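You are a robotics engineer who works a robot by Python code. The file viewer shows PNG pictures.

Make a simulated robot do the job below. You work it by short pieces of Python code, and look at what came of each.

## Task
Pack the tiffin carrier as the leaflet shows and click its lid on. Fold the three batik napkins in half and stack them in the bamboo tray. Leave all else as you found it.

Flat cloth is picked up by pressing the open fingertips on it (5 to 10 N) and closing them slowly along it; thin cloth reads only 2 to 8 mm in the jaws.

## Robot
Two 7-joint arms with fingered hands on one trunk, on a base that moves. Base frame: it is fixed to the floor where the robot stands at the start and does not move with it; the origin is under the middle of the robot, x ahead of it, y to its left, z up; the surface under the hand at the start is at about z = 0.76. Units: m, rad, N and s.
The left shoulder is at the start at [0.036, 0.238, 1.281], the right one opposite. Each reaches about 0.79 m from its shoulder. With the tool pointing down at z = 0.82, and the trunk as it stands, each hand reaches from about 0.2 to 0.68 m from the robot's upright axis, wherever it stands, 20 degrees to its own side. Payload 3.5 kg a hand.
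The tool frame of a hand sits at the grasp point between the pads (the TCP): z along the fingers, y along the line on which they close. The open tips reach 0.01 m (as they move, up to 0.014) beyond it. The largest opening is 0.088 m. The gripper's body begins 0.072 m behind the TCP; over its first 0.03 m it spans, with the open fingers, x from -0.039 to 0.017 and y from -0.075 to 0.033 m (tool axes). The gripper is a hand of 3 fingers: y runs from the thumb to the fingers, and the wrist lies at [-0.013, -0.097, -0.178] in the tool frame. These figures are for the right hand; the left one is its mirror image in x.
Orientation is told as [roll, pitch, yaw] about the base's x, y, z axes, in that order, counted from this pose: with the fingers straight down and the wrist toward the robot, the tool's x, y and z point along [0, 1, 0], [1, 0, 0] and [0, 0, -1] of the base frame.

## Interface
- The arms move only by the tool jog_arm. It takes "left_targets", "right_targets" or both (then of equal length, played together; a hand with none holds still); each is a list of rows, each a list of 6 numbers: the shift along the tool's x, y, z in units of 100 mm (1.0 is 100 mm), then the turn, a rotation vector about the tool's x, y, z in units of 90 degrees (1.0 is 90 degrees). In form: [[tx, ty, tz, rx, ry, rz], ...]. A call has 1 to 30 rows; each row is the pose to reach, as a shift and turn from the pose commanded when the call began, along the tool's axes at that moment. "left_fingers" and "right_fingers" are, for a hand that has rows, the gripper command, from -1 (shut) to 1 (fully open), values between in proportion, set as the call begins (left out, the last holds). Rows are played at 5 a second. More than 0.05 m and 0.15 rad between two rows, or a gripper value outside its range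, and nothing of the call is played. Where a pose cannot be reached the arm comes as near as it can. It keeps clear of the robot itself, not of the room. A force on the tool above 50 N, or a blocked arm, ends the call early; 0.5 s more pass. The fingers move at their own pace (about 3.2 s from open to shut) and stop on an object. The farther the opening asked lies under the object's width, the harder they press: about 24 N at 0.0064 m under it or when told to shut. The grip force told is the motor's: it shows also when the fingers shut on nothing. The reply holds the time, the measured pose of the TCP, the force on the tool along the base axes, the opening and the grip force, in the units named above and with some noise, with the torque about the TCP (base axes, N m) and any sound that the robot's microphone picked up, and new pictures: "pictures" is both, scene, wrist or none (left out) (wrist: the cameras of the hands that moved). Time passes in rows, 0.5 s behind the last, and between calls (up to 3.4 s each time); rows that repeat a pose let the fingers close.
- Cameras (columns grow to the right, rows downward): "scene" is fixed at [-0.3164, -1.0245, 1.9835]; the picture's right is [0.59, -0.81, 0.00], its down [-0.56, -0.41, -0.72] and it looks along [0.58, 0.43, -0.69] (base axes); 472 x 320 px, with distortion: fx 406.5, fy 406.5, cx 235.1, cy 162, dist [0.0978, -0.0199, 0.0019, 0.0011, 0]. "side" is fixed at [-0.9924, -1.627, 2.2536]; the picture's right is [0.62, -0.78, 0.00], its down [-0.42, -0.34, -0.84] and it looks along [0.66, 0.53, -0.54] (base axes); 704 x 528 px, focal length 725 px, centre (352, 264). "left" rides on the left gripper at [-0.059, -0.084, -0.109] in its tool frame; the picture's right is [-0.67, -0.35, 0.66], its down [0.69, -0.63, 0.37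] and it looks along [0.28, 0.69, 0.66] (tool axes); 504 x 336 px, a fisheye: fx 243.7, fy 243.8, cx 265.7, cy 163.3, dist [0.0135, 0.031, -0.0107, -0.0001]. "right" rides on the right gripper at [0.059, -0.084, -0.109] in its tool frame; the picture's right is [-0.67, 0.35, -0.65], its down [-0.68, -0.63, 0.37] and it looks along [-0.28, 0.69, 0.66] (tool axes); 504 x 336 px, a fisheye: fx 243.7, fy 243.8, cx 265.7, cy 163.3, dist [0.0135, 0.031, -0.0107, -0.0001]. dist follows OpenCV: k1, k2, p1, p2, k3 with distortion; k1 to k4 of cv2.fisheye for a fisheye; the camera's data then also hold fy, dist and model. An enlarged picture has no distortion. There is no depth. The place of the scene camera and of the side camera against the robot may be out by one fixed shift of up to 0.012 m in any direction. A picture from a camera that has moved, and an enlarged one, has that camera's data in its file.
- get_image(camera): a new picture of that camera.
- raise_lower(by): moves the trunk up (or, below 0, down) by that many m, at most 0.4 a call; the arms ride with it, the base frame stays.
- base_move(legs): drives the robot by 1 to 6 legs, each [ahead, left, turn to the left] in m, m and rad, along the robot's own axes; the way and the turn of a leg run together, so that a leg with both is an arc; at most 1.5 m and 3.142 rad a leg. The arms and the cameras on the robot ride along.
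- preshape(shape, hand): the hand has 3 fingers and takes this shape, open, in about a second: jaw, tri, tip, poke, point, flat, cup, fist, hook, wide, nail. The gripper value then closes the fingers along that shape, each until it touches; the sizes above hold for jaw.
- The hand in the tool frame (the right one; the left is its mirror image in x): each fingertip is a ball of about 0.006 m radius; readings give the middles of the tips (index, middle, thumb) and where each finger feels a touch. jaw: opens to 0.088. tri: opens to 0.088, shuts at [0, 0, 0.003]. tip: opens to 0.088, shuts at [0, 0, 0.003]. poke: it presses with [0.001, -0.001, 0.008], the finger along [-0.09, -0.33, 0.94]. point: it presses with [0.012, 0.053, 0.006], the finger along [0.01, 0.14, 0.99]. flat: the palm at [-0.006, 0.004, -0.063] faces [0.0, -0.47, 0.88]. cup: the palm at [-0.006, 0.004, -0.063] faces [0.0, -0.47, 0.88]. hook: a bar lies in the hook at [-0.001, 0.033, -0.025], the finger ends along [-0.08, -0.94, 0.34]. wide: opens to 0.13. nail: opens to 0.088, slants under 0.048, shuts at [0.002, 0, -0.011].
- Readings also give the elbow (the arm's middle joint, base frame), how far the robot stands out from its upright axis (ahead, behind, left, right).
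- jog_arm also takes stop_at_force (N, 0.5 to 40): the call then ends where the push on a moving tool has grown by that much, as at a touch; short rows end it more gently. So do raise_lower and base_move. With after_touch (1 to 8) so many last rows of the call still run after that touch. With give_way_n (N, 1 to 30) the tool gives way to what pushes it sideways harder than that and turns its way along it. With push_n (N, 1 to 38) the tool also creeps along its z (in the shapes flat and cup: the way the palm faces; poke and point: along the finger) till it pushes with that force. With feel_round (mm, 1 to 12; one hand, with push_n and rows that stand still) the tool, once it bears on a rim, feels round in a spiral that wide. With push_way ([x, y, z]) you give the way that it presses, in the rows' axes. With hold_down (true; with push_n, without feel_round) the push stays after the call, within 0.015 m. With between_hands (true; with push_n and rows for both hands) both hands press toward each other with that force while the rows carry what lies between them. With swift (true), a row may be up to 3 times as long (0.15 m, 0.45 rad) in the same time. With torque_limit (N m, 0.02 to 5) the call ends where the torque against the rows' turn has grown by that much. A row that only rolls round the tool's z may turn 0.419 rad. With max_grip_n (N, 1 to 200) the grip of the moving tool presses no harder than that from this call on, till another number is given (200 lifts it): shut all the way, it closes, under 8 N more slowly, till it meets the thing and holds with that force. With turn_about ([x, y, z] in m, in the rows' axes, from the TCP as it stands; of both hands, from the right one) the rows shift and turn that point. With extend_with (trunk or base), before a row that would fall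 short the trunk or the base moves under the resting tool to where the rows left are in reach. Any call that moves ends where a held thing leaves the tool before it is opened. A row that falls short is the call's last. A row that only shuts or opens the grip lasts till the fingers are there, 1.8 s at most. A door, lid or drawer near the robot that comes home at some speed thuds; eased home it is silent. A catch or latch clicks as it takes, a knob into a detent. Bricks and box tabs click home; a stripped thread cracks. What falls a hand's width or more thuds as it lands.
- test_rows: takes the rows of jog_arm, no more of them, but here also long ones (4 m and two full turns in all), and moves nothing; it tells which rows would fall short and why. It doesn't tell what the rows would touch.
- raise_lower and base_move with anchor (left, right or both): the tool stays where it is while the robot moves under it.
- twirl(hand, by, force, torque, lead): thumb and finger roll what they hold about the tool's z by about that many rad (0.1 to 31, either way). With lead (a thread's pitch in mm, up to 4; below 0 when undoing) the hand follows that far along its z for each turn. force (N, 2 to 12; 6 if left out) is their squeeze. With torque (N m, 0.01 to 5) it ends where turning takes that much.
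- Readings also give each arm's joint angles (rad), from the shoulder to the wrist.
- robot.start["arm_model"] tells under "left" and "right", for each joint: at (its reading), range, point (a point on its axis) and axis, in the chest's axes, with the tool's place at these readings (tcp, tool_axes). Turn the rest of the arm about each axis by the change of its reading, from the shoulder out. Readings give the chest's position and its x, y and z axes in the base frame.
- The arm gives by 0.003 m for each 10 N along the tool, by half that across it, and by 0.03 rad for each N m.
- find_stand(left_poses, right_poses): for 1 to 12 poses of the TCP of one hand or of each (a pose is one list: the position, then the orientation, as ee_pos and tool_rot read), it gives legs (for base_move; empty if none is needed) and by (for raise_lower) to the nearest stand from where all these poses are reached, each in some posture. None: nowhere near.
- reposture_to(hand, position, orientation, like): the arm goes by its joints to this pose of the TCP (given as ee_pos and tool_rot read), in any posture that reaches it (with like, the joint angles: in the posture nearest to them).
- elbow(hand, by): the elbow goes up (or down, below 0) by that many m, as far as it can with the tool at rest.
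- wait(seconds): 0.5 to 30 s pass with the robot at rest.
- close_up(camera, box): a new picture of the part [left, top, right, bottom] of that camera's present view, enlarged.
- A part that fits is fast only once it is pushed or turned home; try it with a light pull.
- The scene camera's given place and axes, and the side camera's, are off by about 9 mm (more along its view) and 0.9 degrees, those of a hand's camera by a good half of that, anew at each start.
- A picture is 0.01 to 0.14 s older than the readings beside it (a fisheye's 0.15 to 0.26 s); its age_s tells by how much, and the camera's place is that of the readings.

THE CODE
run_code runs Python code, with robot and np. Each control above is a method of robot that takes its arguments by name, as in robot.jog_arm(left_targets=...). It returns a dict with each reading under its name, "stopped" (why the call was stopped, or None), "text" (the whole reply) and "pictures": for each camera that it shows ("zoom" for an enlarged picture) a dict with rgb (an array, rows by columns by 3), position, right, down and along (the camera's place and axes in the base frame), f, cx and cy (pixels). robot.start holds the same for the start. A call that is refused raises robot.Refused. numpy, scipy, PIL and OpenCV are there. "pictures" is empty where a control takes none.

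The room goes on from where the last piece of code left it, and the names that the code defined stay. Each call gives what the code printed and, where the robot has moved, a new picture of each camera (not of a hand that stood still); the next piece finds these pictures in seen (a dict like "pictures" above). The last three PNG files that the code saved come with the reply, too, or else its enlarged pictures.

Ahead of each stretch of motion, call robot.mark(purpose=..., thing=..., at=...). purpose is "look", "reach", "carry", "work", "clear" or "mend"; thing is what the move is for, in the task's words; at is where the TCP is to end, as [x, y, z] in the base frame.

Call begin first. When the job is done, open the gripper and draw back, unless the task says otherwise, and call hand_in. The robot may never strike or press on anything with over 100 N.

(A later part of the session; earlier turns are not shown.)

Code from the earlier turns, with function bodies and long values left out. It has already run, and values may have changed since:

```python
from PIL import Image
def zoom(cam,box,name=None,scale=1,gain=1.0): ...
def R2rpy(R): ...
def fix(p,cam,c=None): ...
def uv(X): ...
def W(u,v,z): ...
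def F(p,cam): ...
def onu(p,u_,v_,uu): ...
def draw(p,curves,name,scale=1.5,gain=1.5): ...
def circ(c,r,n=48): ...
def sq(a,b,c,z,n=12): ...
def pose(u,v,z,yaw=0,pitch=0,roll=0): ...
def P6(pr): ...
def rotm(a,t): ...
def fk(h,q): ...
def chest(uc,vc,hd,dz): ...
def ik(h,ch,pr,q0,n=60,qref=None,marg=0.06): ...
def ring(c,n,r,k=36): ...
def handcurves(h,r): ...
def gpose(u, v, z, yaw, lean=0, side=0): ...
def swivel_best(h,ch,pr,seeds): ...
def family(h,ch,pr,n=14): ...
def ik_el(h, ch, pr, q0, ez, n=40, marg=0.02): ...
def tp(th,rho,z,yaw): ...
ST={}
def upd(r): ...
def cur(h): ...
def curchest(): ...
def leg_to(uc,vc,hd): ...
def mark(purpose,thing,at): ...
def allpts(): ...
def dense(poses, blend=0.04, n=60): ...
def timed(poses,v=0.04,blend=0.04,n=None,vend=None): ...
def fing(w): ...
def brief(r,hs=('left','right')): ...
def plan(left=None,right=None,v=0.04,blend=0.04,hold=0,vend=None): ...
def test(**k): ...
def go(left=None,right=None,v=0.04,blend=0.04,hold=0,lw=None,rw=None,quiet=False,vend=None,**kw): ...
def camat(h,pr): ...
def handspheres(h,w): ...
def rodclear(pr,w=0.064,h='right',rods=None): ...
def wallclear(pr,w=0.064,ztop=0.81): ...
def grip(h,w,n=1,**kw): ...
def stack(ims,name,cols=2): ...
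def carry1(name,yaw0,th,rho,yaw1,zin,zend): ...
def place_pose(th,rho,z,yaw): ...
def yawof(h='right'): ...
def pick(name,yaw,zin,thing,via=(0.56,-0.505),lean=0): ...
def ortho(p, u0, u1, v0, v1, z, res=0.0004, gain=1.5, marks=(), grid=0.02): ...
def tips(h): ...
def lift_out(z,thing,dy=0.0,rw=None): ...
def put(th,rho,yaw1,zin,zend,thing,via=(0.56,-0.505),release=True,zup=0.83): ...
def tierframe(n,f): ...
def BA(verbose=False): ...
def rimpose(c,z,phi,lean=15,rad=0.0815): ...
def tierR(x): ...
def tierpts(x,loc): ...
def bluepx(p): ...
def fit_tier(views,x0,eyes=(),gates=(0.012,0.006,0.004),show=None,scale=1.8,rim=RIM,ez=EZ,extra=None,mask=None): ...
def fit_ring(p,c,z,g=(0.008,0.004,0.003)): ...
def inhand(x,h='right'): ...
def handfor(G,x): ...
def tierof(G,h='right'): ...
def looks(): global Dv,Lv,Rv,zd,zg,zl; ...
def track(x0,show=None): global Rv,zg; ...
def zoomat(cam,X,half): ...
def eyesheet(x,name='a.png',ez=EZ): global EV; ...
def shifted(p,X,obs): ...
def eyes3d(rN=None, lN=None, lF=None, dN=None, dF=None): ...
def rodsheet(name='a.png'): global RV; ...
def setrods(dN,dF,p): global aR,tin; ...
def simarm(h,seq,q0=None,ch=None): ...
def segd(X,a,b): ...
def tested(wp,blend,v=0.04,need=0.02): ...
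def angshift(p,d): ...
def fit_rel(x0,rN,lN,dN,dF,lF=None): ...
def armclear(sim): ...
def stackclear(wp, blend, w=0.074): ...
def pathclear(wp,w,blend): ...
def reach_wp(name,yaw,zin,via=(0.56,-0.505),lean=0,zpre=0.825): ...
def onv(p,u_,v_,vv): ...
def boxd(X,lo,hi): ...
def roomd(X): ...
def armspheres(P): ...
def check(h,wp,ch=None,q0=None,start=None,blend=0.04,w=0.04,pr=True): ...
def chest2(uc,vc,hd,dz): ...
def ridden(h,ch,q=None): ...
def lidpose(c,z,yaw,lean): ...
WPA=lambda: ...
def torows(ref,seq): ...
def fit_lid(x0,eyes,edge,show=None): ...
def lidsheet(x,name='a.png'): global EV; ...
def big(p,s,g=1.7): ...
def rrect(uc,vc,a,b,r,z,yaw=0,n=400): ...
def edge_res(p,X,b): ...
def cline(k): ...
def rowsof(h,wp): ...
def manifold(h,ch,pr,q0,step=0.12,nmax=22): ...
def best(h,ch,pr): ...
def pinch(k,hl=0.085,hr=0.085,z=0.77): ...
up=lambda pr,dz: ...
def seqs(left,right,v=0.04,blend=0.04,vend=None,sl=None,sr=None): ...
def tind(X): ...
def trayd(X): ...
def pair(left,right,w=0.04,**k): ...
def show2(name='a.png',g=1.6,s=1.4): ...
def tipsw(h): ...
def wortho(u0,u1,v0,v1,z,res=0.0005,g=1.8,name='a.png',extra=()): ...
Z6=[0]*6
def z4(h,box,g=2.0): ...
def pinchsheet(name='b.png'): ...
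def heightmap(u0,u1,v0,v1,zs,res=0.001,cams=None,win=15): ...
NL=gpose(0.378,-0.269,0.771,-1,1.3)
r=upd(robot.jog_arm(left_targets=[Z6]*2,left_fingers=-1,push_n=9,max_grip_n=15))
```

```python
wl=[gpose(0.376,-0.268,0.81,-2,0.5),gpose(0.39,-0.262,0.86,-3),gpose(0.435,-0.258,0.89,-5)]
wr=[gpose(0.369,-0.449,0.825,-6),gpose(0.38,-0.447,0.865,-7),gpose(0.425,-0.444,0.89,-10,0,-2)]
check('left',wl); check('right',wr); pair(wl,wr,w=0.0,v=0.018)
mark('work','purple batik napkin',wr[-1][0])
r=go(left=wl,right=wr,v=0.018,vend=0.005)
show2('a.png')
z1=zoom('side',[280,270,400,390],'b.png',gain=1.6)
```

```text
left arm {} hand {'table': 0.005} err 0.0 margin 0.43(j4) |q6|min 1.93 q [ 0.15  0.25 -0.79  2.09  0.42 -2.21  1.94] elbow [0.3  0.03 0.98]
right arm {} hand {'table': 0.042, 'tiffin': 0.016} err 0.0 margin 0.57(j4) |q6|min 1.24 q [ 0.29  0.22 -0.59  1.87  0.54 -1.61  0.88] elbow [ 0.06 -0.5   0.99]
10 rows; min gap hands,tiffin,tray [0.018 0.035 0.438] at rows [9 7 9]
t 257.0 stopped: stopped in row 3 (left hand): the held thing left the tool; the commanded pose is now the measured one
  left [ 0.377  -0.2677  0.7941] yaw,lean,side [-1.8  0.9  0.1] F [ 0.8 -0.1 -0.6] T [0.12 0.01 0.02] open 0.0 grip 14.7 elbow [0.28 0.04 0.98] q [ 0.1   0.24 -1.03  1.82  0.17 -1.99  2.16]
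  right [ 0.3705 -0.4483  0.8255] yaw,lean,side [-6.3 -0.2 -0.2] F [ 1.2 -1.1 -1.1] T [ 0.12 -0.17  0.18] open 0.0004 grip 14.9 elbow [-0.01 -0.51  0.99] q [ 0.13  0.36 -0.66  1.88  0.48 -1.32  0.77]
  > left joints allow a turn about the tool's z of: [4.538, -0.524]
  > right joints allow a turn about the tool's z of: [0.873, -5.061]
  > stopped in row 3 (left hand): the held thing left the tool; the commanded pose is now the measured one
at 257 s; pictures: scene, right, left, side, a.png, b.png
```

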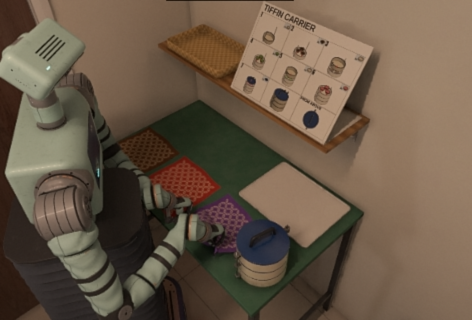

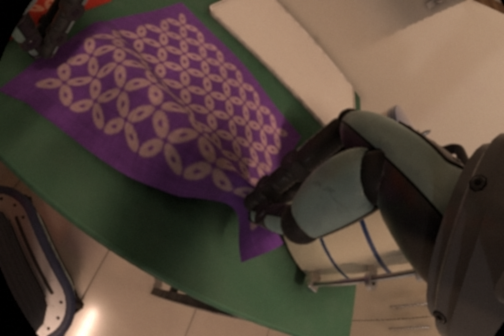

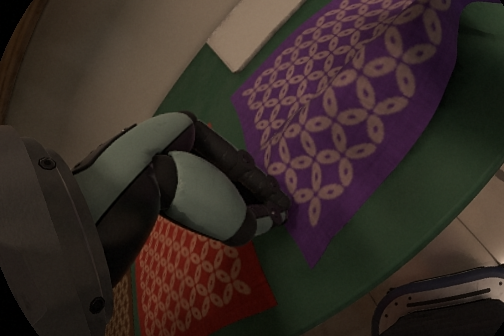

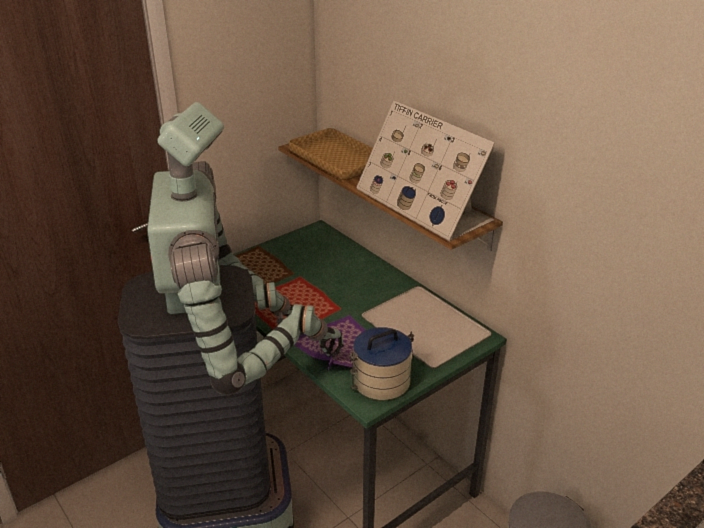

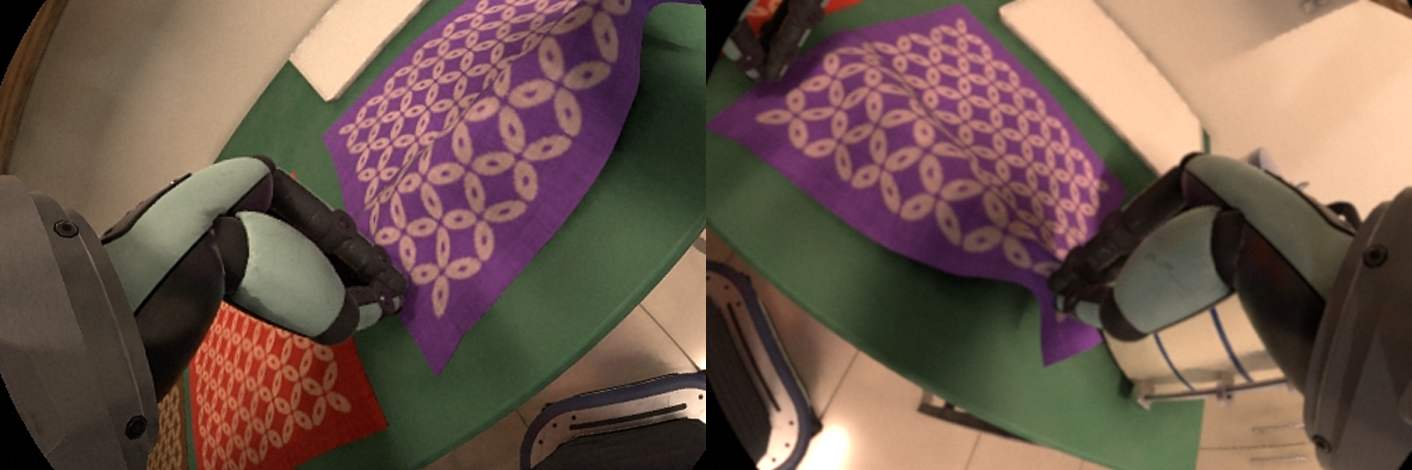

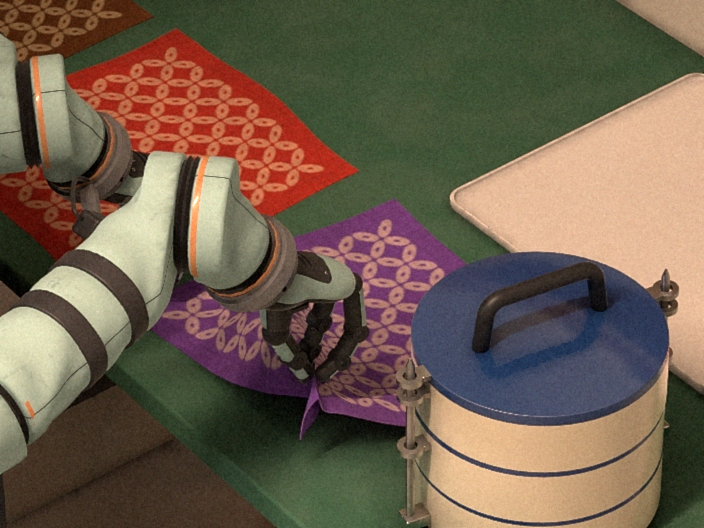

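```python
T=cur('right')[0]+np.array([0,0,-0.025])
pa=zoomat('left',[W(0.37,-0.40,0.79)],70); pb=zoomat('right',[W(0.365,-0.42,0.795)],75); pc=zoomat('scene',[T],24); pd=zoomat('side',[T],26)
ims=[]
for p in (pa,pb,pc,pd):
    im=big(p,1,2.4); o=np.zeros((528,704,3),np.uint8); o[:im.shape[0],:im.shape[1]]=im; ims.append(o)
stack(ims,'a.png')
wortho(0.30,0.62,-0.56,-0.21,0.761,name='b.png')
```

```text
at 257 s; pictures: a.png, b.png
```

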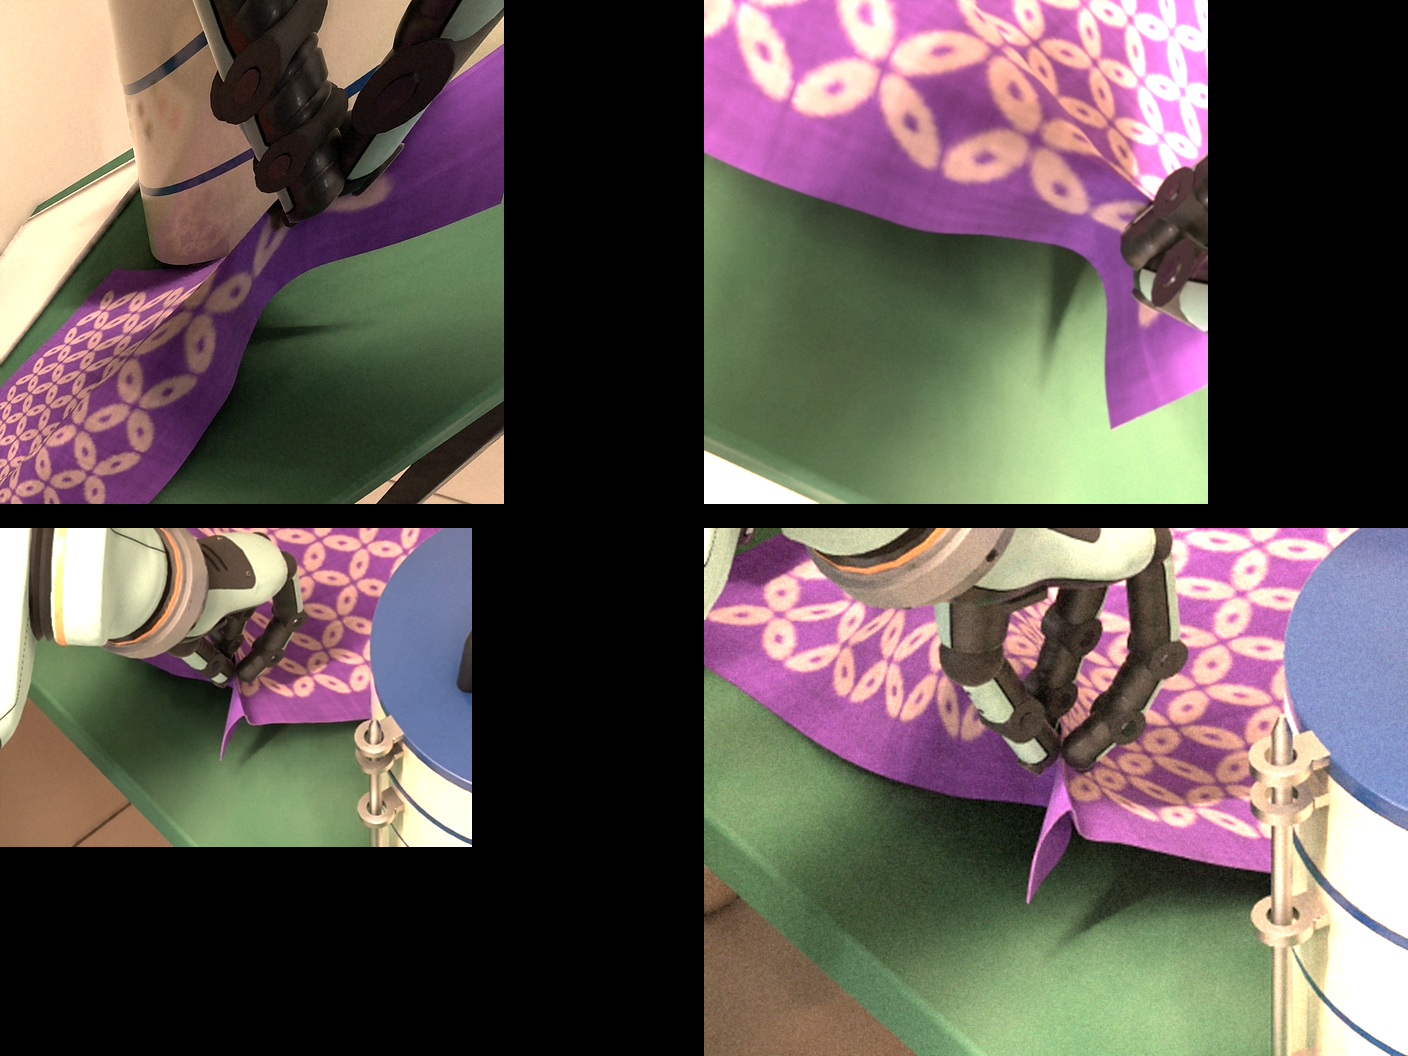

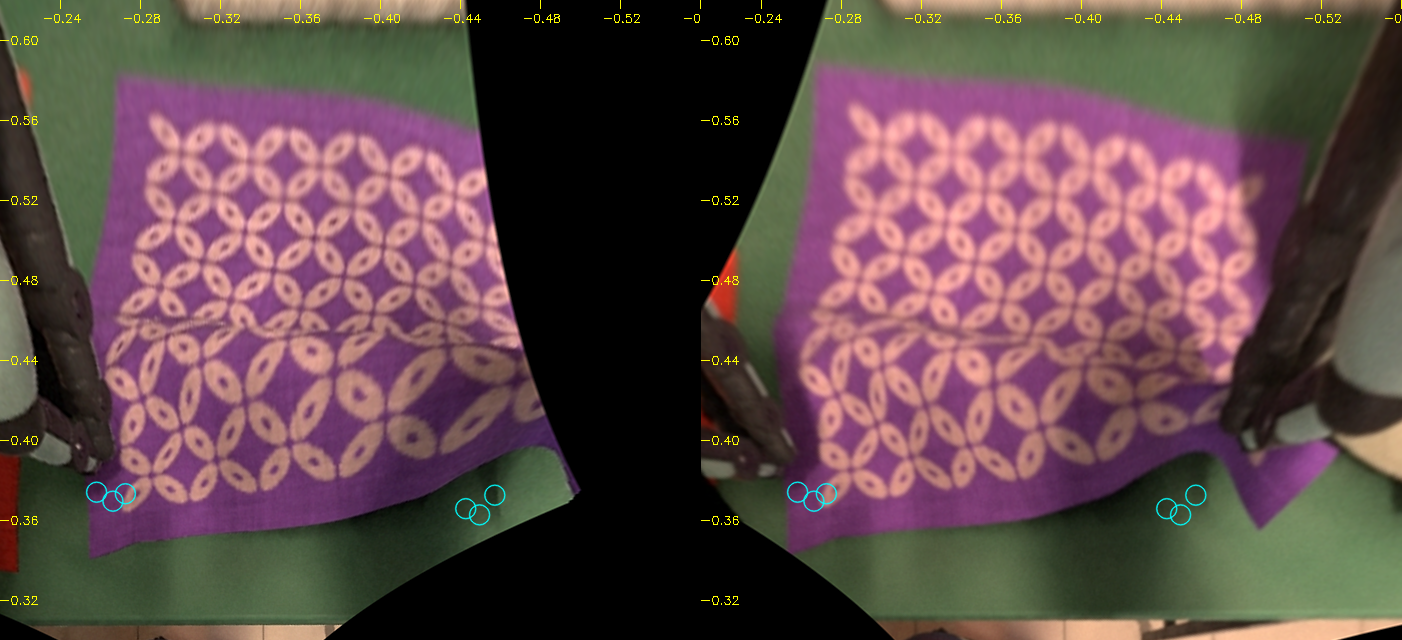

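```python
wr=[gpose(0.345,-0.452,0.812,-7),gpose(0.333,-0.453,0.798,-7),gpose(0.333,-0.453,0.779,-7)]
wl=[gpose(0.40,-0.270,0.805,-3),gpose(0.452,-0.276,0.80,-5,0.5)]
check('right',wr,blend=0.01); pair(wl,wr,v=0.014,blend=0.01)
mark('mend','purple batik napkin',wr[-1][0])
r=go(left=wl,right=wr,v=0.014,blend=0.01,vend=0.004,lw=0.066)
wortho(0.28,0.62,-0.56,-0.21,0.761,name='a.png')
z1=zoom('side',[280,290,390,400],'b.png',gain=1.6)
```

```text
right arm {} hand {'table': 0.009, 'tiffin': 0.025} err 0.0002 margin 0.61(j4) |q6|min 1.10 q [ 0.03  0.43 -0.69  1.82  0.36 -1.1   0.74] elbow [-0.04 -0.51  0.99]
7 rows; min gap hands,tiffin,tray [0.023 0.039 0.522] at rows [0 0 6]
t 259.2 stopped: None
  left [ 0.4521 -0.2765  0.7996] yaw,lean,side [-4.7  0.2  0.1] F [-0.7  0.9  1.1] T [-0.13  0.04 -0.05] open 0.0657 grip 0.1 elbow [0.33 0.03 0.99] q [ 0.25  0.32 -0.93  1.76  0.3  -1.86  2.02]
  right [ 0.3334 -0.4532  0.7787] yaw,lean,side [-6.9 -0.2 -0.1] F [1.3 0.8 0.7] T [-0.13  0.15  0.  ] open 0.0004 grip 14.7 elbow [-0.04 -0.51  0.99] q [ 0.02  0.42 -0.69  1.83  0.36 -1.12  0.74]
  > left joints allow a turn about the tool's z of: [6.283, -0.698]
  > right joints allow a turn about the tool's z of: [0.698, -4.189]
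at 259 s; pictures: scene, right, left, side, a.png, b.png
```

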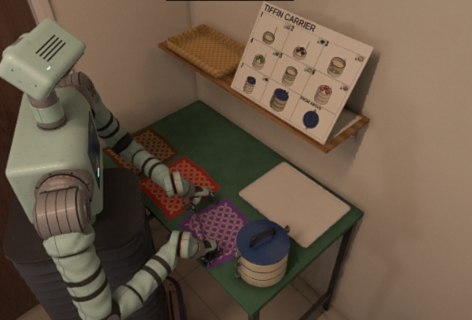

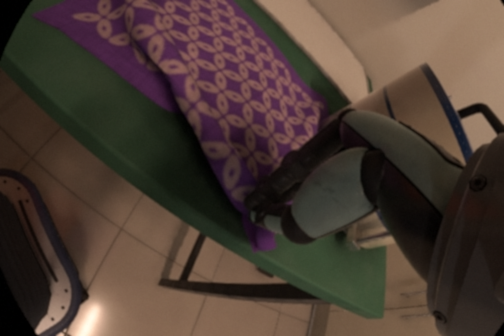

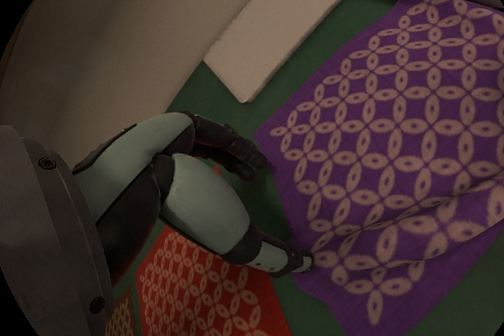

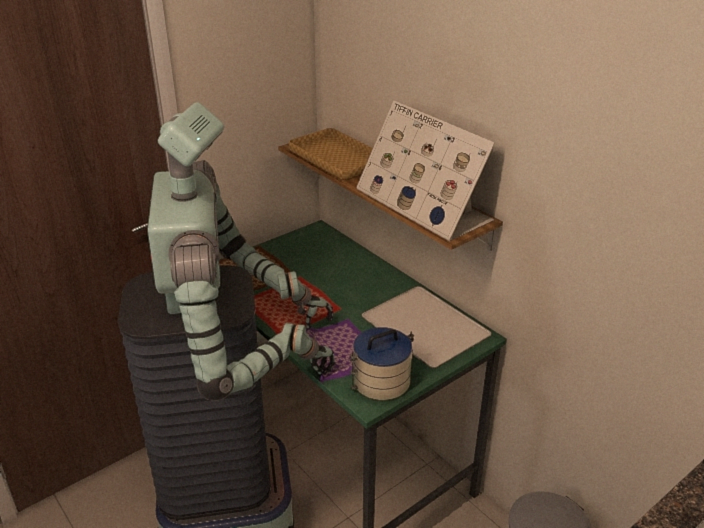

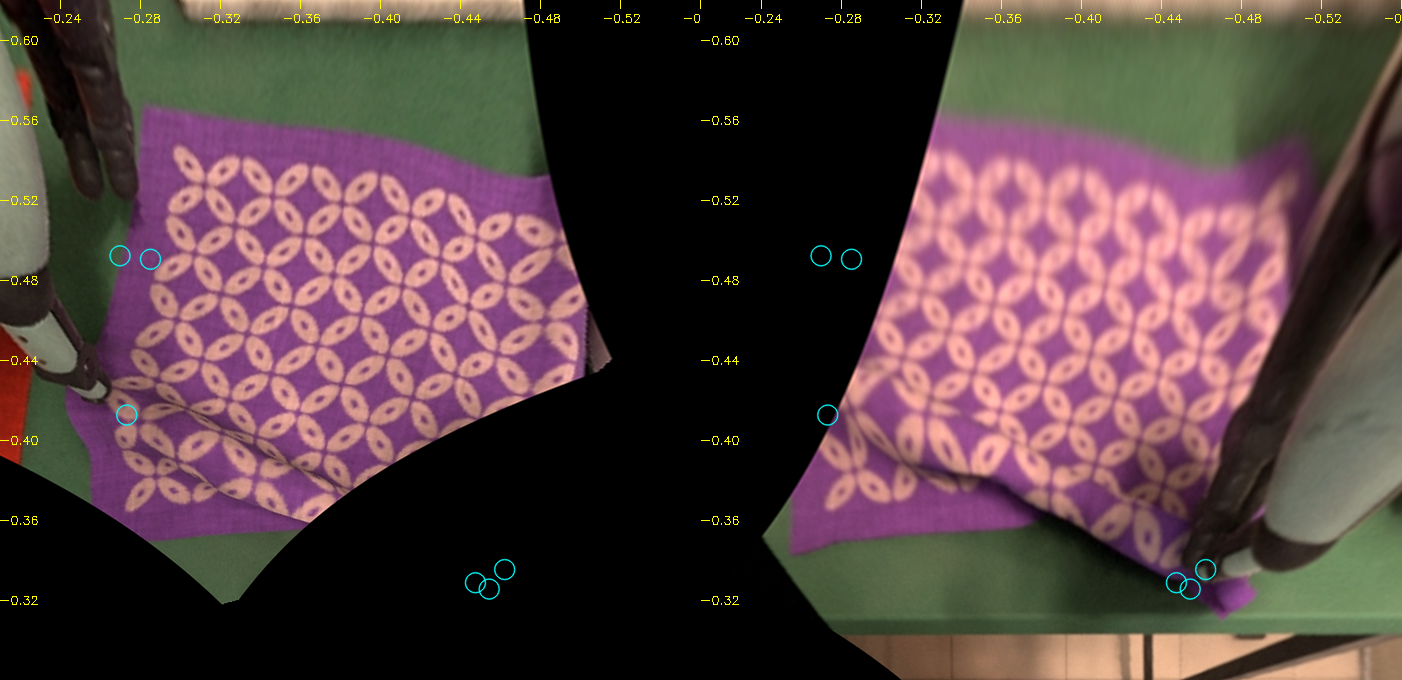

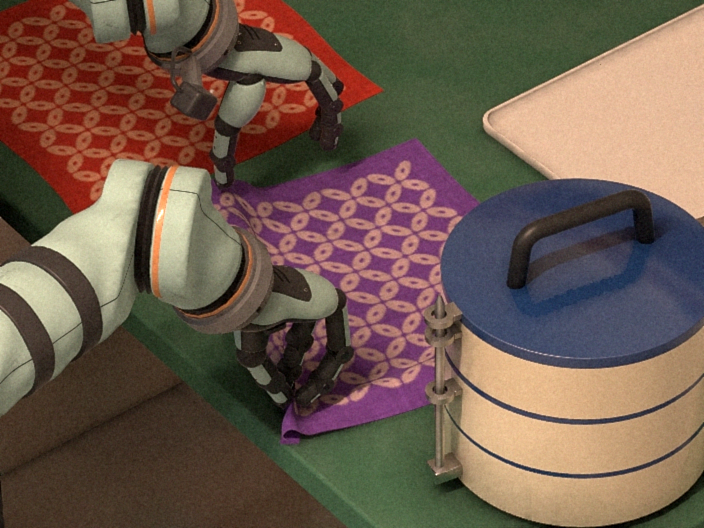

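```python
pr_=cur('right')
wr=[gpose(0.336,-0.453,0.803,-7),gpose(0.411,-0.457,0.803,-9,0.5)]
B=[pr_,up(pr_,0.001),up(pr_,0.003)]+timed([up(pr_,0.003)]+wr,0.02,0.012,vend=0.006)
check('right',wr,blend=0.01); pair([cur('left')],wr,w=0.066,blend=0.01)
mark('mend','purple batik napkin',wr[-1][0])
r=upd(robot.jog_arm(right_targets=torows(pr_,B),right_fingers=fing(0.066))); brief(r,['right'])
wortho(0.28,0.62,-0.56,-0.21,0.761,name='a.png')
z1=zoom('side',[280,290,390,400],'b.png',gain=1.6)
```

```text
right arm {'tiffin': 0.065} hand {'table': 0.015, 'tiffin': 0.003} err 0.0 margin 0.62(j4) |q6|min 1.13 q [ 0.22  0.3  -0.65  1.67  0.42 -1.2   0.77] elbow [ 0.03 -0.5   0.99]
7 rows; min gap hands,tiffin,tray [0.023 0.016 0.522] at rows [6 6 0]
t 262.6 stopped: None
  right [ 0.4107 -0.4572  0.8038] yaw,lean,side [-9.3  0.6  0.3] F [ 0.6 -0.2  0.4] T [-0.02  0.06  0.  ] open 0.0647 grip 0.1 elbow [ 0.03 -0.5   0.99] q [ 0.21  0.29 -0.64  1.69  0.42 -1.21  0.76]
  > right joints allow a turn about the tool's z of: [0.698, -4.887]
at 263 s; pictures: scene, right, side, a.png, b.png
```

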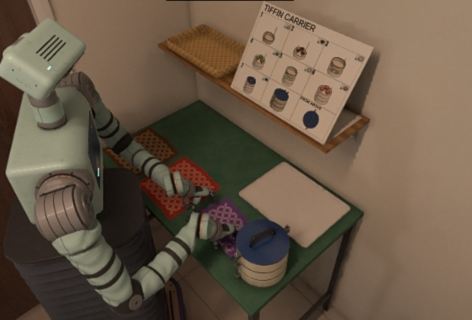

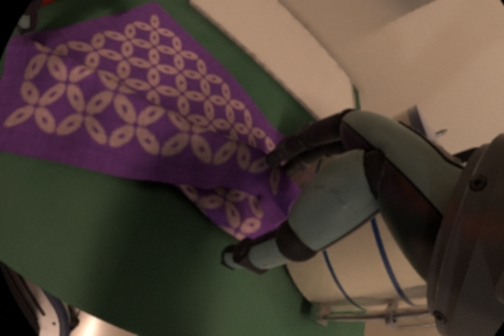

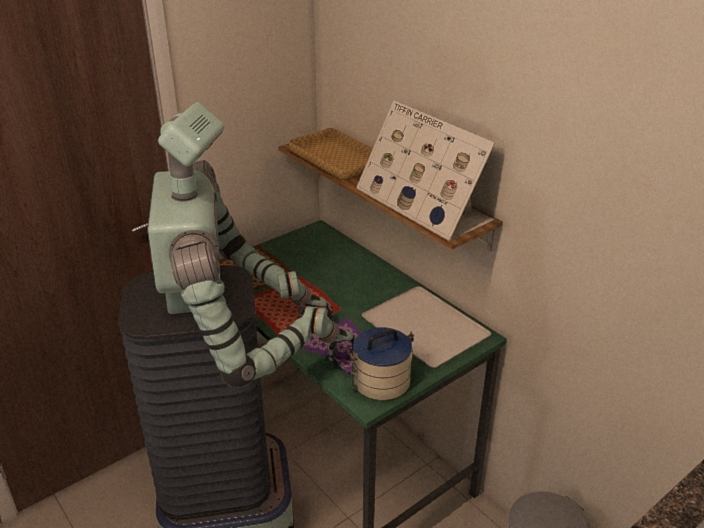

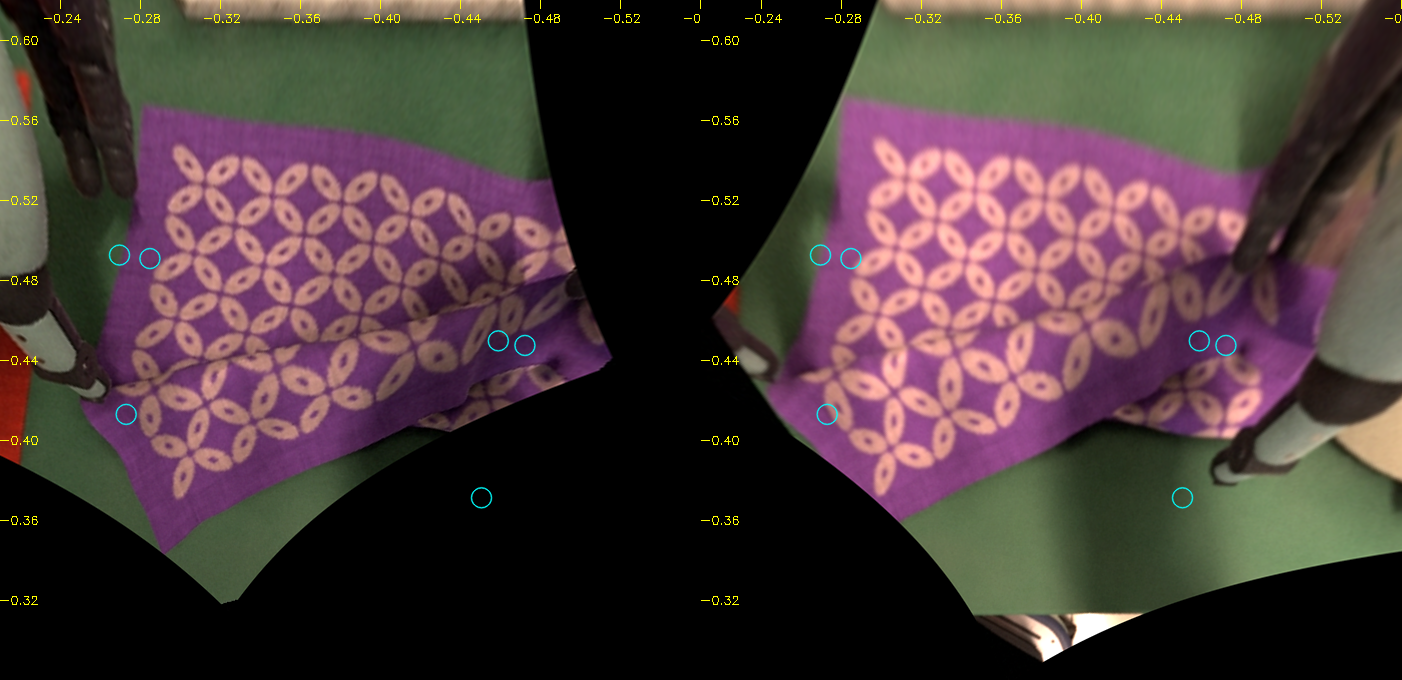

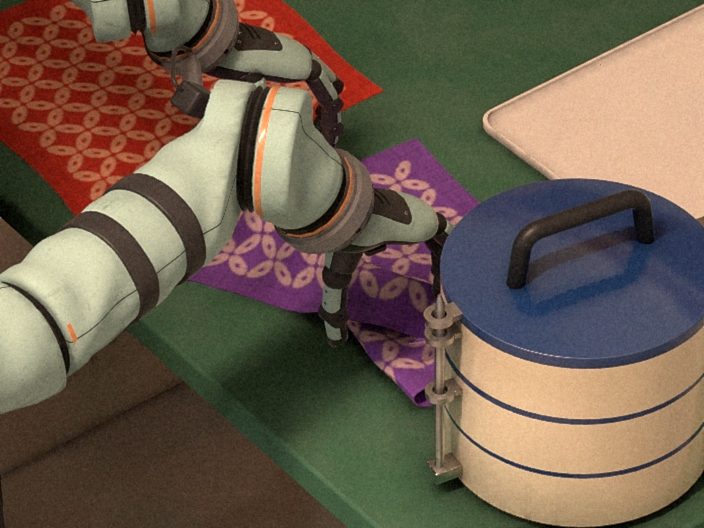

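```python
T=W(*tipsw('right')[0])
print(tipsw('right'),ST['right_fingertips'])
pa=zoomat('left',[T],40); pb=zoomat('right',[T],40); pc=zoomat('scene',[T],20); pd=zoomat('side',[T],22)
ims=[]
for p in (pa,pb,pc,pd):
    im=big(p,1,2.8); o=np.zeros((528,704,3),np.uint8); o[:im.shape[0],:im.shape[1]]=im; ims.append(o)
stack(ims,'a.png')
pb=zoomat('right',[T],14); pa=zoomat('left',[T],14)
Image.fromarray(np.hstack([big(pa,1,4),big(pb,1,3.5)])).save('b.png')
```

```text
[[ 0.4498 -0.4589  0.8016]
 [ 0.4475 -0.4722  0.8012]
 [ 0.3713 -0.4505  0.8014]] [[0.0046, 0.0388, 0.0026], [-0.0089, 0.0387, 0.0029], [0.0002, -0.04, 0.002]]
at 263 s; pictures: a.png, b.png
```

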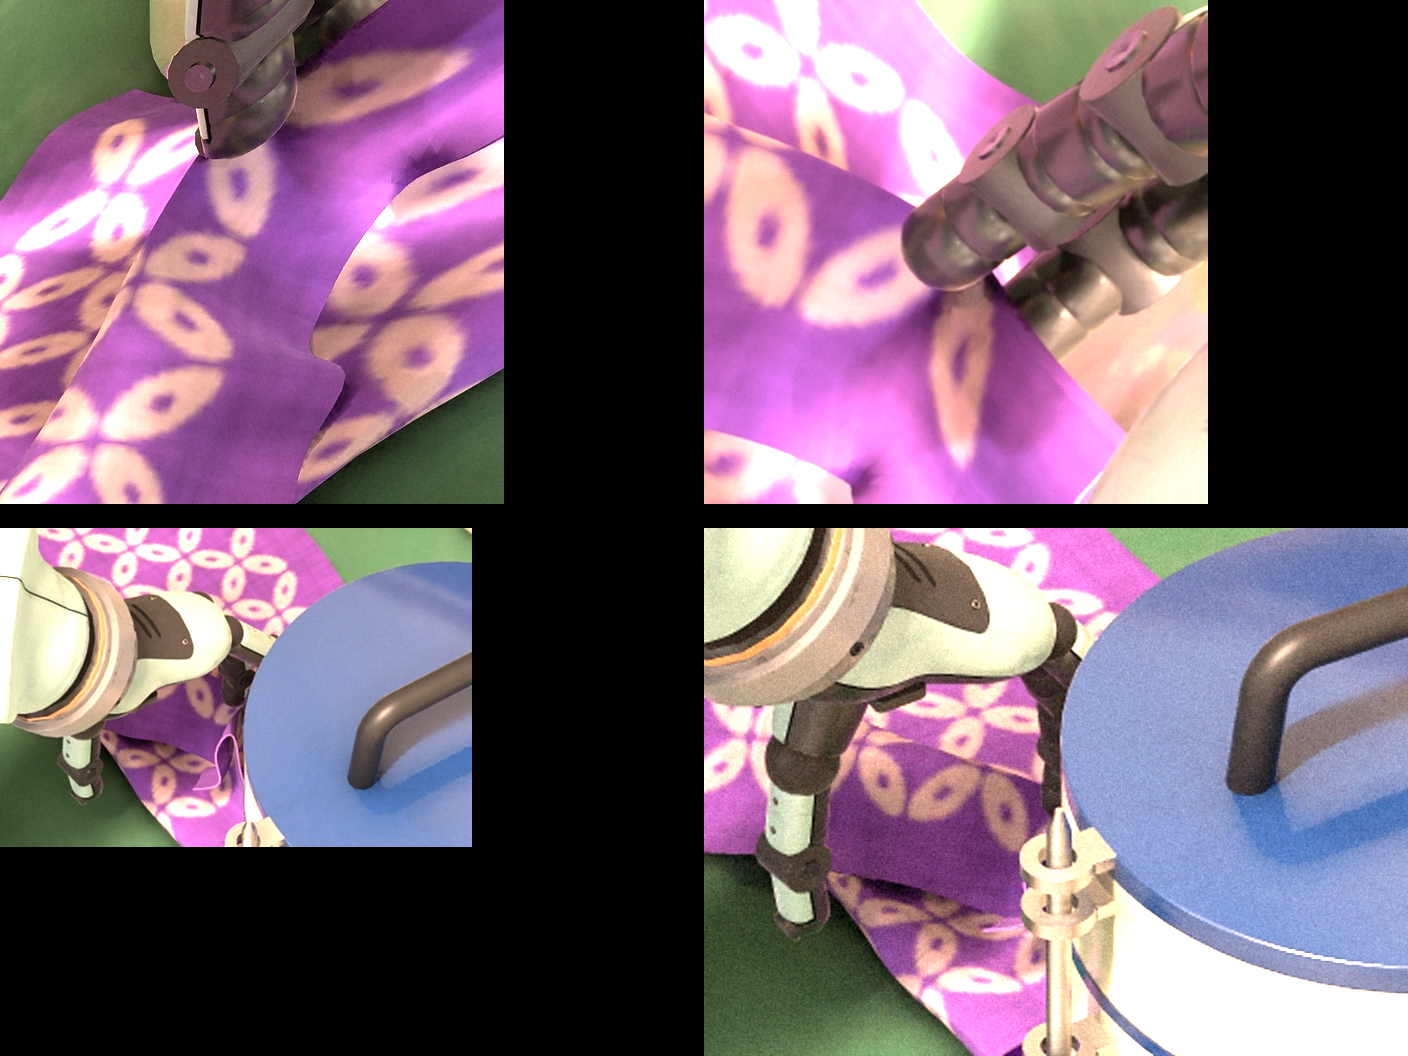

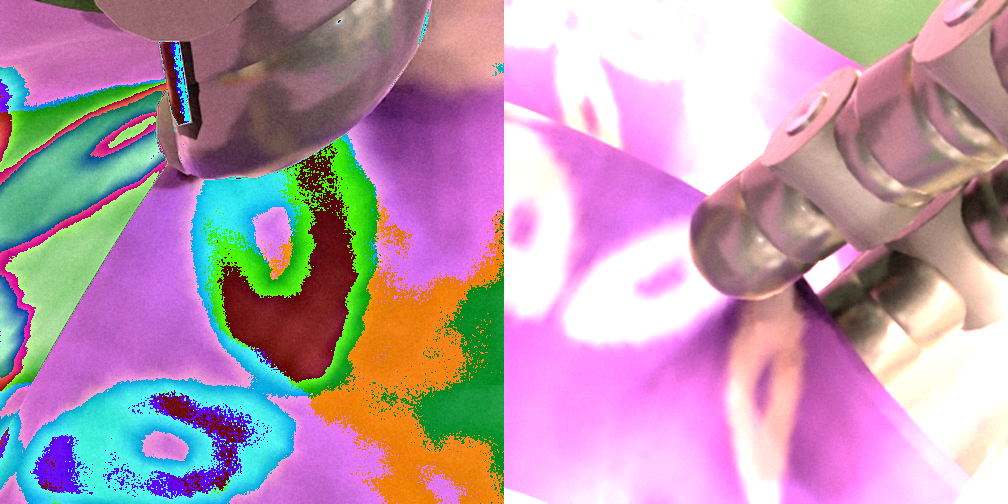

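```python
pa=zoomat('left',[W(0.39,-0.305,0.761)],75); pb=zoomat('right',[W(0.39,-0.305,0.761)],60)
mk=[(0.3925,-0.305,0.002)]
Image.fromarray(np.hstack([ortho(p,0.33,0.47,-0.38,-0.24,0.761,0.0002,2.0,mk,grid=0.02) for p in (pa,pb)])).save('a.png')
for yw in (0,8,15,22):
    NL=gpose(0.391,-0.3025,0.771,yw,1.5); wl=[up(NL,0.018),NL]
    print(yw); pair(wl,[cur('right')],w=0.05,blend=0.01,v=0.015); check('left',wl,blend=0.01)
```

```text
0
7 rows; min gap hands,tiffin,tray [-0.     0.016  0.53 ] at rows [3 0 0]
left arm {} hand {'table': 0.001} err 0.0002 margin 0.54(j2) |q6|min 1.87 q [ 0.2   0.14 -1.03  1.6   0.15 -1.91  2.2 ] elbow [ 0.29 -0.    0.98]
8
7 rows; min gap hands,tiffin,tray [-0.01   0.016  0.531] at rows [3 0 0]
left arm {} hand {'table': 0.001} err 0.0001 margin 0.46(j2) |q6|min 1.88 q [ 0.17  0.06 -0.97  1.54  0.13 -1.98  2.29] elbow [ 0.27 -0.02  0.98]
15
10 rows; min gap hands,tiffin,tray [-0.018  0.016  0.527] at rows [5 0 0]
left arm {} hand {'table': 0.001} err 0.0001 margin 0.39(j2) |q6|min 1.88 q [ 0.15 -0.01 -0.91  1.49  0.1  -2.04  2.37] elbow [ 0.26 -0.03  0.98]
22
12 rows; min gap hands,tiffin,tray [-0.02   0.016  0.526] at rows [7 0 0]
left arm {} hand {'table': 0.001} err 0.0001 margin 0.33(j2) |q6|min 1.88 q [ 0.14 -0.07 -0.85  1.44  0.08 -2.09  2.46] elbow [ 0.24 -0.05  0.98]
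at 263 s; pictures: a.png
```

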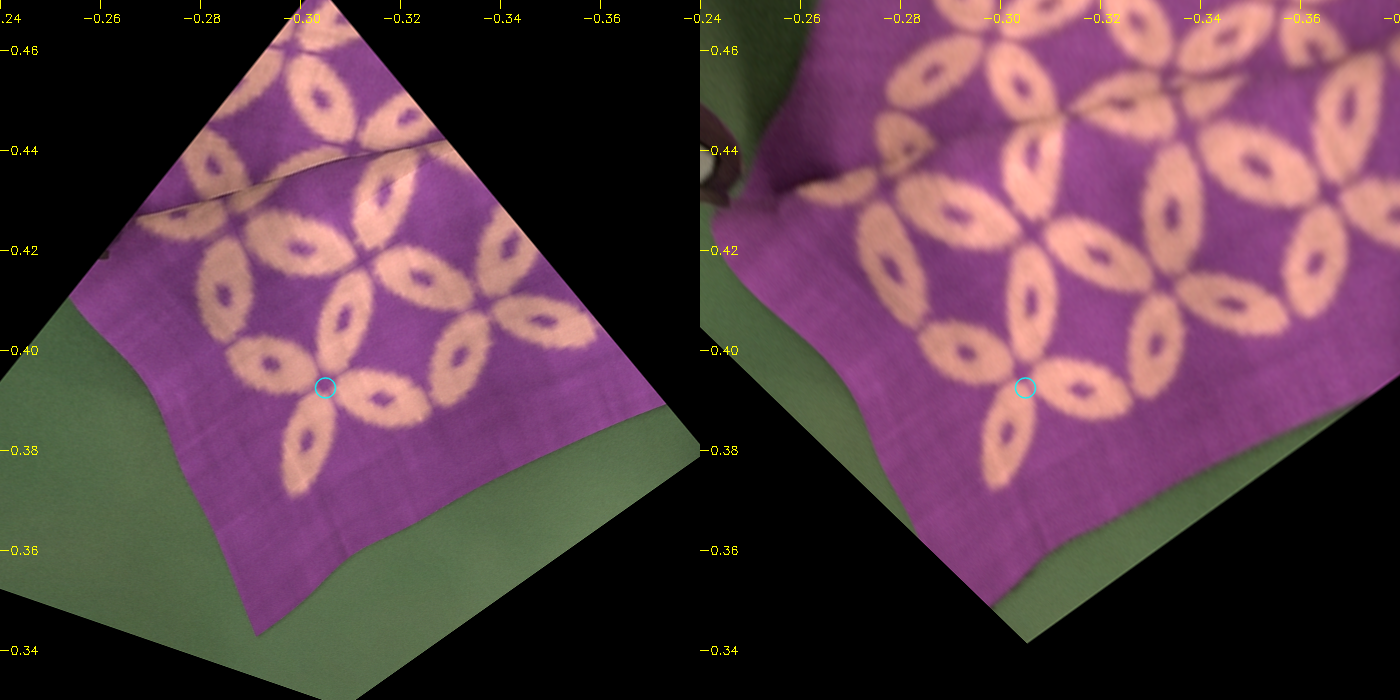

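```python
TI=W(*tipsw('right')[0]); off=np.array([0.0046,0.0388,0.0026])
def about(yw,ln,sd,T=TI,off=off):
    R=gpose(0,0,0,yw,ln,sd)[1]; return T-R@off,R
for ywl in (10,20):
  NL=gpose(0.392,-0.298,0.771,ywl,1.5); wl=[up(NL,0.018),NL]
  for yw,ln,sd,dz in ((0,0,0,0),(10,0,0,0),(10,0,0,0.01),(0,0,8,0.01),(10,0,6,0.015),(20,0,0,0.015),(20,0,5,0.02)):
    PRr=about(yw,ln,sd,TI+[0,0,dz]); print(ywl,(yw,ln,sd,dz),end=' '); pair(wl,[PRr],w=0.062,blend=0.01,v=0.015)
check('right',[about(20,0,0,TI+[0,0,0.015])])
```

```text
10 (0, 0, 0, 0) 8 rows; min gap hands,tiffin,tray [-0.001  0.013  0.529] at rows [4 7 0]
10 (10, 0, 0, 0) 9 rows; min gap hands,tiffin,tray [0.011 0.01  0.527] at rows [5 8 0]
10 (10, 0, 0, 0.01) 9 rows; min gap hands,tiffin,tray [0.014 0.01  0.527] at rows [4 8 0]
10 (0, 0, 8, 0.01) 8 rows; min gap hands,tiffin,tray [0.013 0.003 0.529] at rows [3 7 0]
10 (10, 0, 6, 0.015) 9 rows; min gap hands,tiffin,tray [0.021 0.002 0.527] at rows [2 8 0]
10 (20, 0, 0, 0.015) 12 rows; min gap hands,tiffin,tray [0.024 0.005 0.525] at rows [ 0 11  0]
10 (20, 0, 5, 0.02) 12 rows; min gap hands,tiffin,tray [ 0.025 -0.002  0.525] at rows [ 0 11  0]
20 (0, 0, 0, 0) 11 rows; min gap hands,tiffin,tray [-0.011  0.013  0.527] at rows [ 8 10  0]
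20 (10, 0, 0, 0) 11 rows; min gap hands,tiffin,tray [0.006 0.01  0.527] at rows [ 8 10  0]
20 (10, 0, 0, 0.01) 11 rows; min gap hands,tiffin,tray [0.01  0.01  0.527] at rows [ 7 10  0]
20 (0, 0, 8, 0.01) 11 rows; min gap hands,tiffin,tray [0.009 0.003 0.527] at rows [ 6 10  0]
20 (10, 0, 6, 0.015) 11 rows; min gap hands,tiffin,tray [0.018 0.002 0.527] at rows [ 3 10  0]
20 (20, 0, 0, 0.015) 12 rows; min gap hands,tiffin,tray [0.022 0.005 0.526] at rows [ 2 11  0]
20 (20, 0, 5, 0.02) 12 rows; min gap hands,tiffin,tray [ 0.024 -0.002  0.526] at rows [ 0 11  0]
right arm {'tiffin': 0.042} hand {'table': 0.035, 'tiffin': -0.009} err 0.0001 margin 0.71(j2) |q6|min 1.01 q [ 0.42  0.55 -0.78  1.62  0.98 -1.01  0.2 ] elbow [ 0.05 -0.59  1.04]
at 263 s; pictures: none, as the robot has not moved
```

```python
NL=gpose(0.397,-0.2965,0.7725,12,1.5); wl=[up(NL,0.02),NL]; PRr=about(10,0,0,TI+[0,0,0.008])
pair(wl,[PRr],w=0.062,blend=0.01,v=0.015)
mark('mend','purple batik napkin',NL[0])
r=go(left=wl,right=[PRr],v=0.015,blend=0.01,vend=0.004,lw=0.052)
r=upd(robot.jog_arm(left_targets=[Z6]*5,push_n=8)); brief(r,['left']); print(tipsw('left'))
def lsheet(name='a.png'):
    T=cur('left')[0]+np.array([0,0,-0.003])
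    pa=zoomat('left',[T],75); pb=zoomat('right',[T],60)
    Image.fromarray(np.hstack([big(pa,1.39,2.0),big(pb,1.39,2.0)])).save(name)
lsheet()
```

```text
9 rows; min gap hands,tiffin,tray [0.012 0.01  0.527] at rows [5 8 0]
t 265.2 stopped: None
  left [ 0.3967 -0.296   0.7718] yaw,lean,side [11.5  1.5  0.1] F [-0.4 -0.3  0. ] T [ 0.12 -0.04  0.07] open 0.0512 grip 0.1 elbow [ 0.26 -0.02  0.98] q [ 0.15  0.06 -0.93  1.56  0.12 -2.01  2.32]
  right [ 0.4125 -0.4707  0.8122] yaw,lean,side [10.3  0.2 -0.1] F [ 1.  -0.7 -0.1] T [0.19 0.11 0.05] open 0.0647 grip 0.1 elbow [ 0.04 -0.57  1.02] q [ 0.35  0.48 -0.74  1.66  0.77 -1.07  0.42]
  > left joints allow a turn about the tool's z of: [4.887, -0.175]
  > right joints allow a turn about the tool's z of: [1.222, -4.363]
t 266.5 stopped: None
  left [ 0.397  -0.2972  0.7701] yaw,lean,side [11.4  1.1 -0.1] F [0.4 1.1 7.5] T [0.02 0.18 0.06] open 0.05 grip 0.0 elbow [ 0.26 -0.02  0.98] q [ 0.15  0.05 -0.93  1.55  0.12 -2.    2.31]
  > left_mean force: [0.22, 0.48, 6.43]
  > right_mean force: [0.88, -0.7, 0.03]
  > left joints allow a turn about the tool's z of: [4.887, -0.175]
[[ 0.4287 -0.2958  0.7678]
 [ 0.4267 -0.2822  0.7675]
 [ 0.3647 -0.3019  0.7676]]
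at 267 s; pictures: scene, right, left, side, a.png
```

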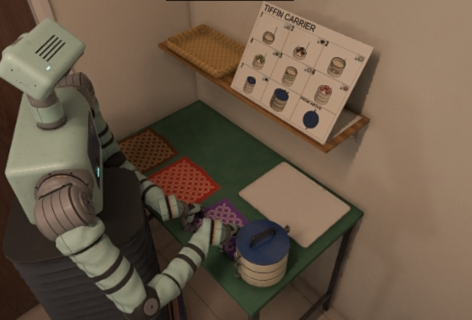

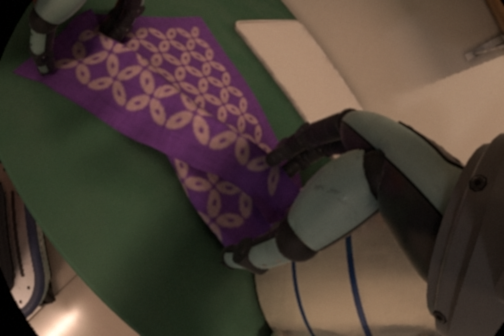

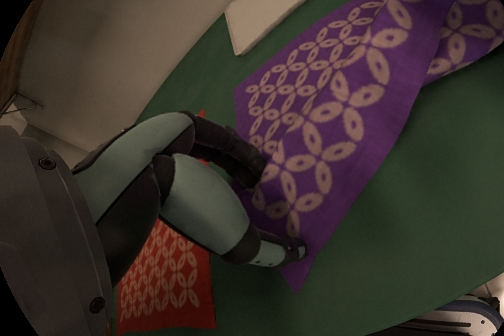

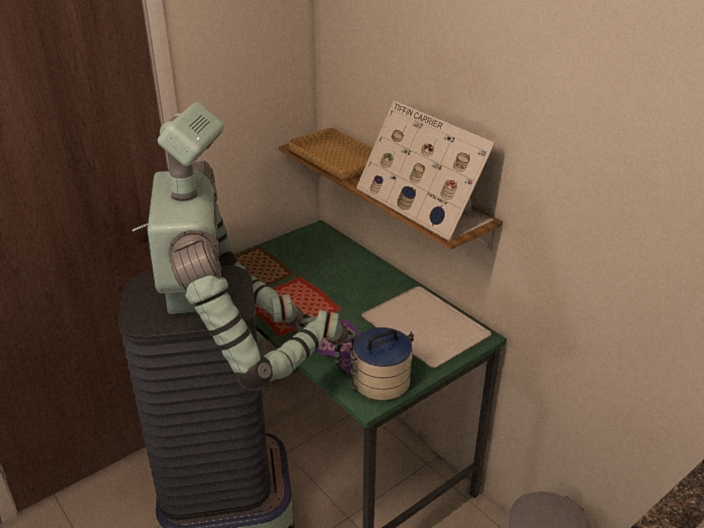

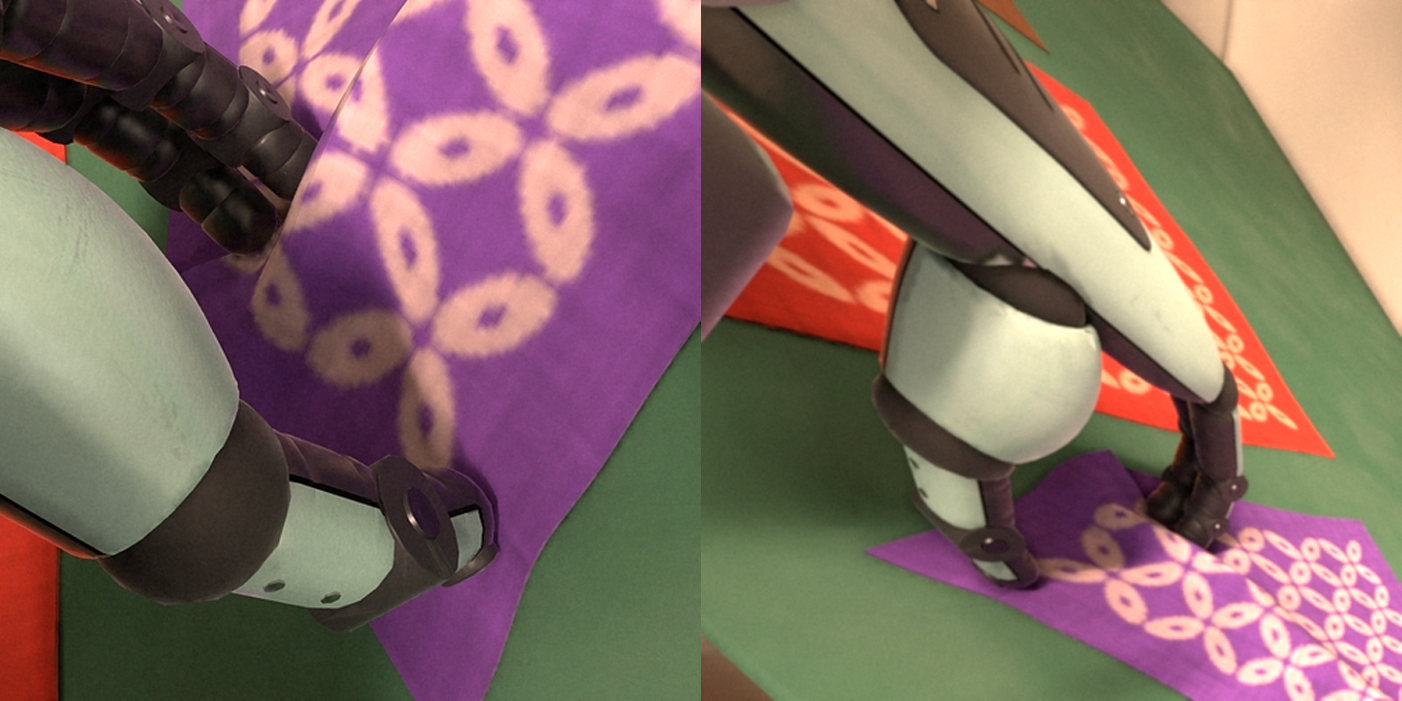

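```python
mark('work','purple batik napkin',cur('left')[0])
r=upd(robot.jog_arm(left_targets=[Z6]*2,left_fingers=fing(0.022),push_n=8,max_grip_n=12)); brief(r,['left']); print(r['left_fingertips'])
lsheet()
```

```text
t 268.0 stopped: None
  left [ 0.3984 -0.2968  0.7676] yaw,lean,side [11.9  1.7 -0.2] F [2.  0.2 1.8] T [ 0.04 -0.02  0.08] open 0.0204 grip 5.4 elbow [ 0.26 -0.02  0.98] q [ 0.15  0.05 -0.93  1.53  0.11 -1.99  2.33]
  > left_mean force: [-2.25, 0.27, 3.04]
  > right_mean force: [0.73, -1.03, -0.17]
  > left joints allow a turn about the tool's z of: [4.887, -0.175]
[[-0.0048, 0.0078, 0.001], [0.0089, 0.0138, 0.0004], [-0.001, -0.0064, -0.0007]]
at 269 s; pictures: scene, left, side, a.png
```

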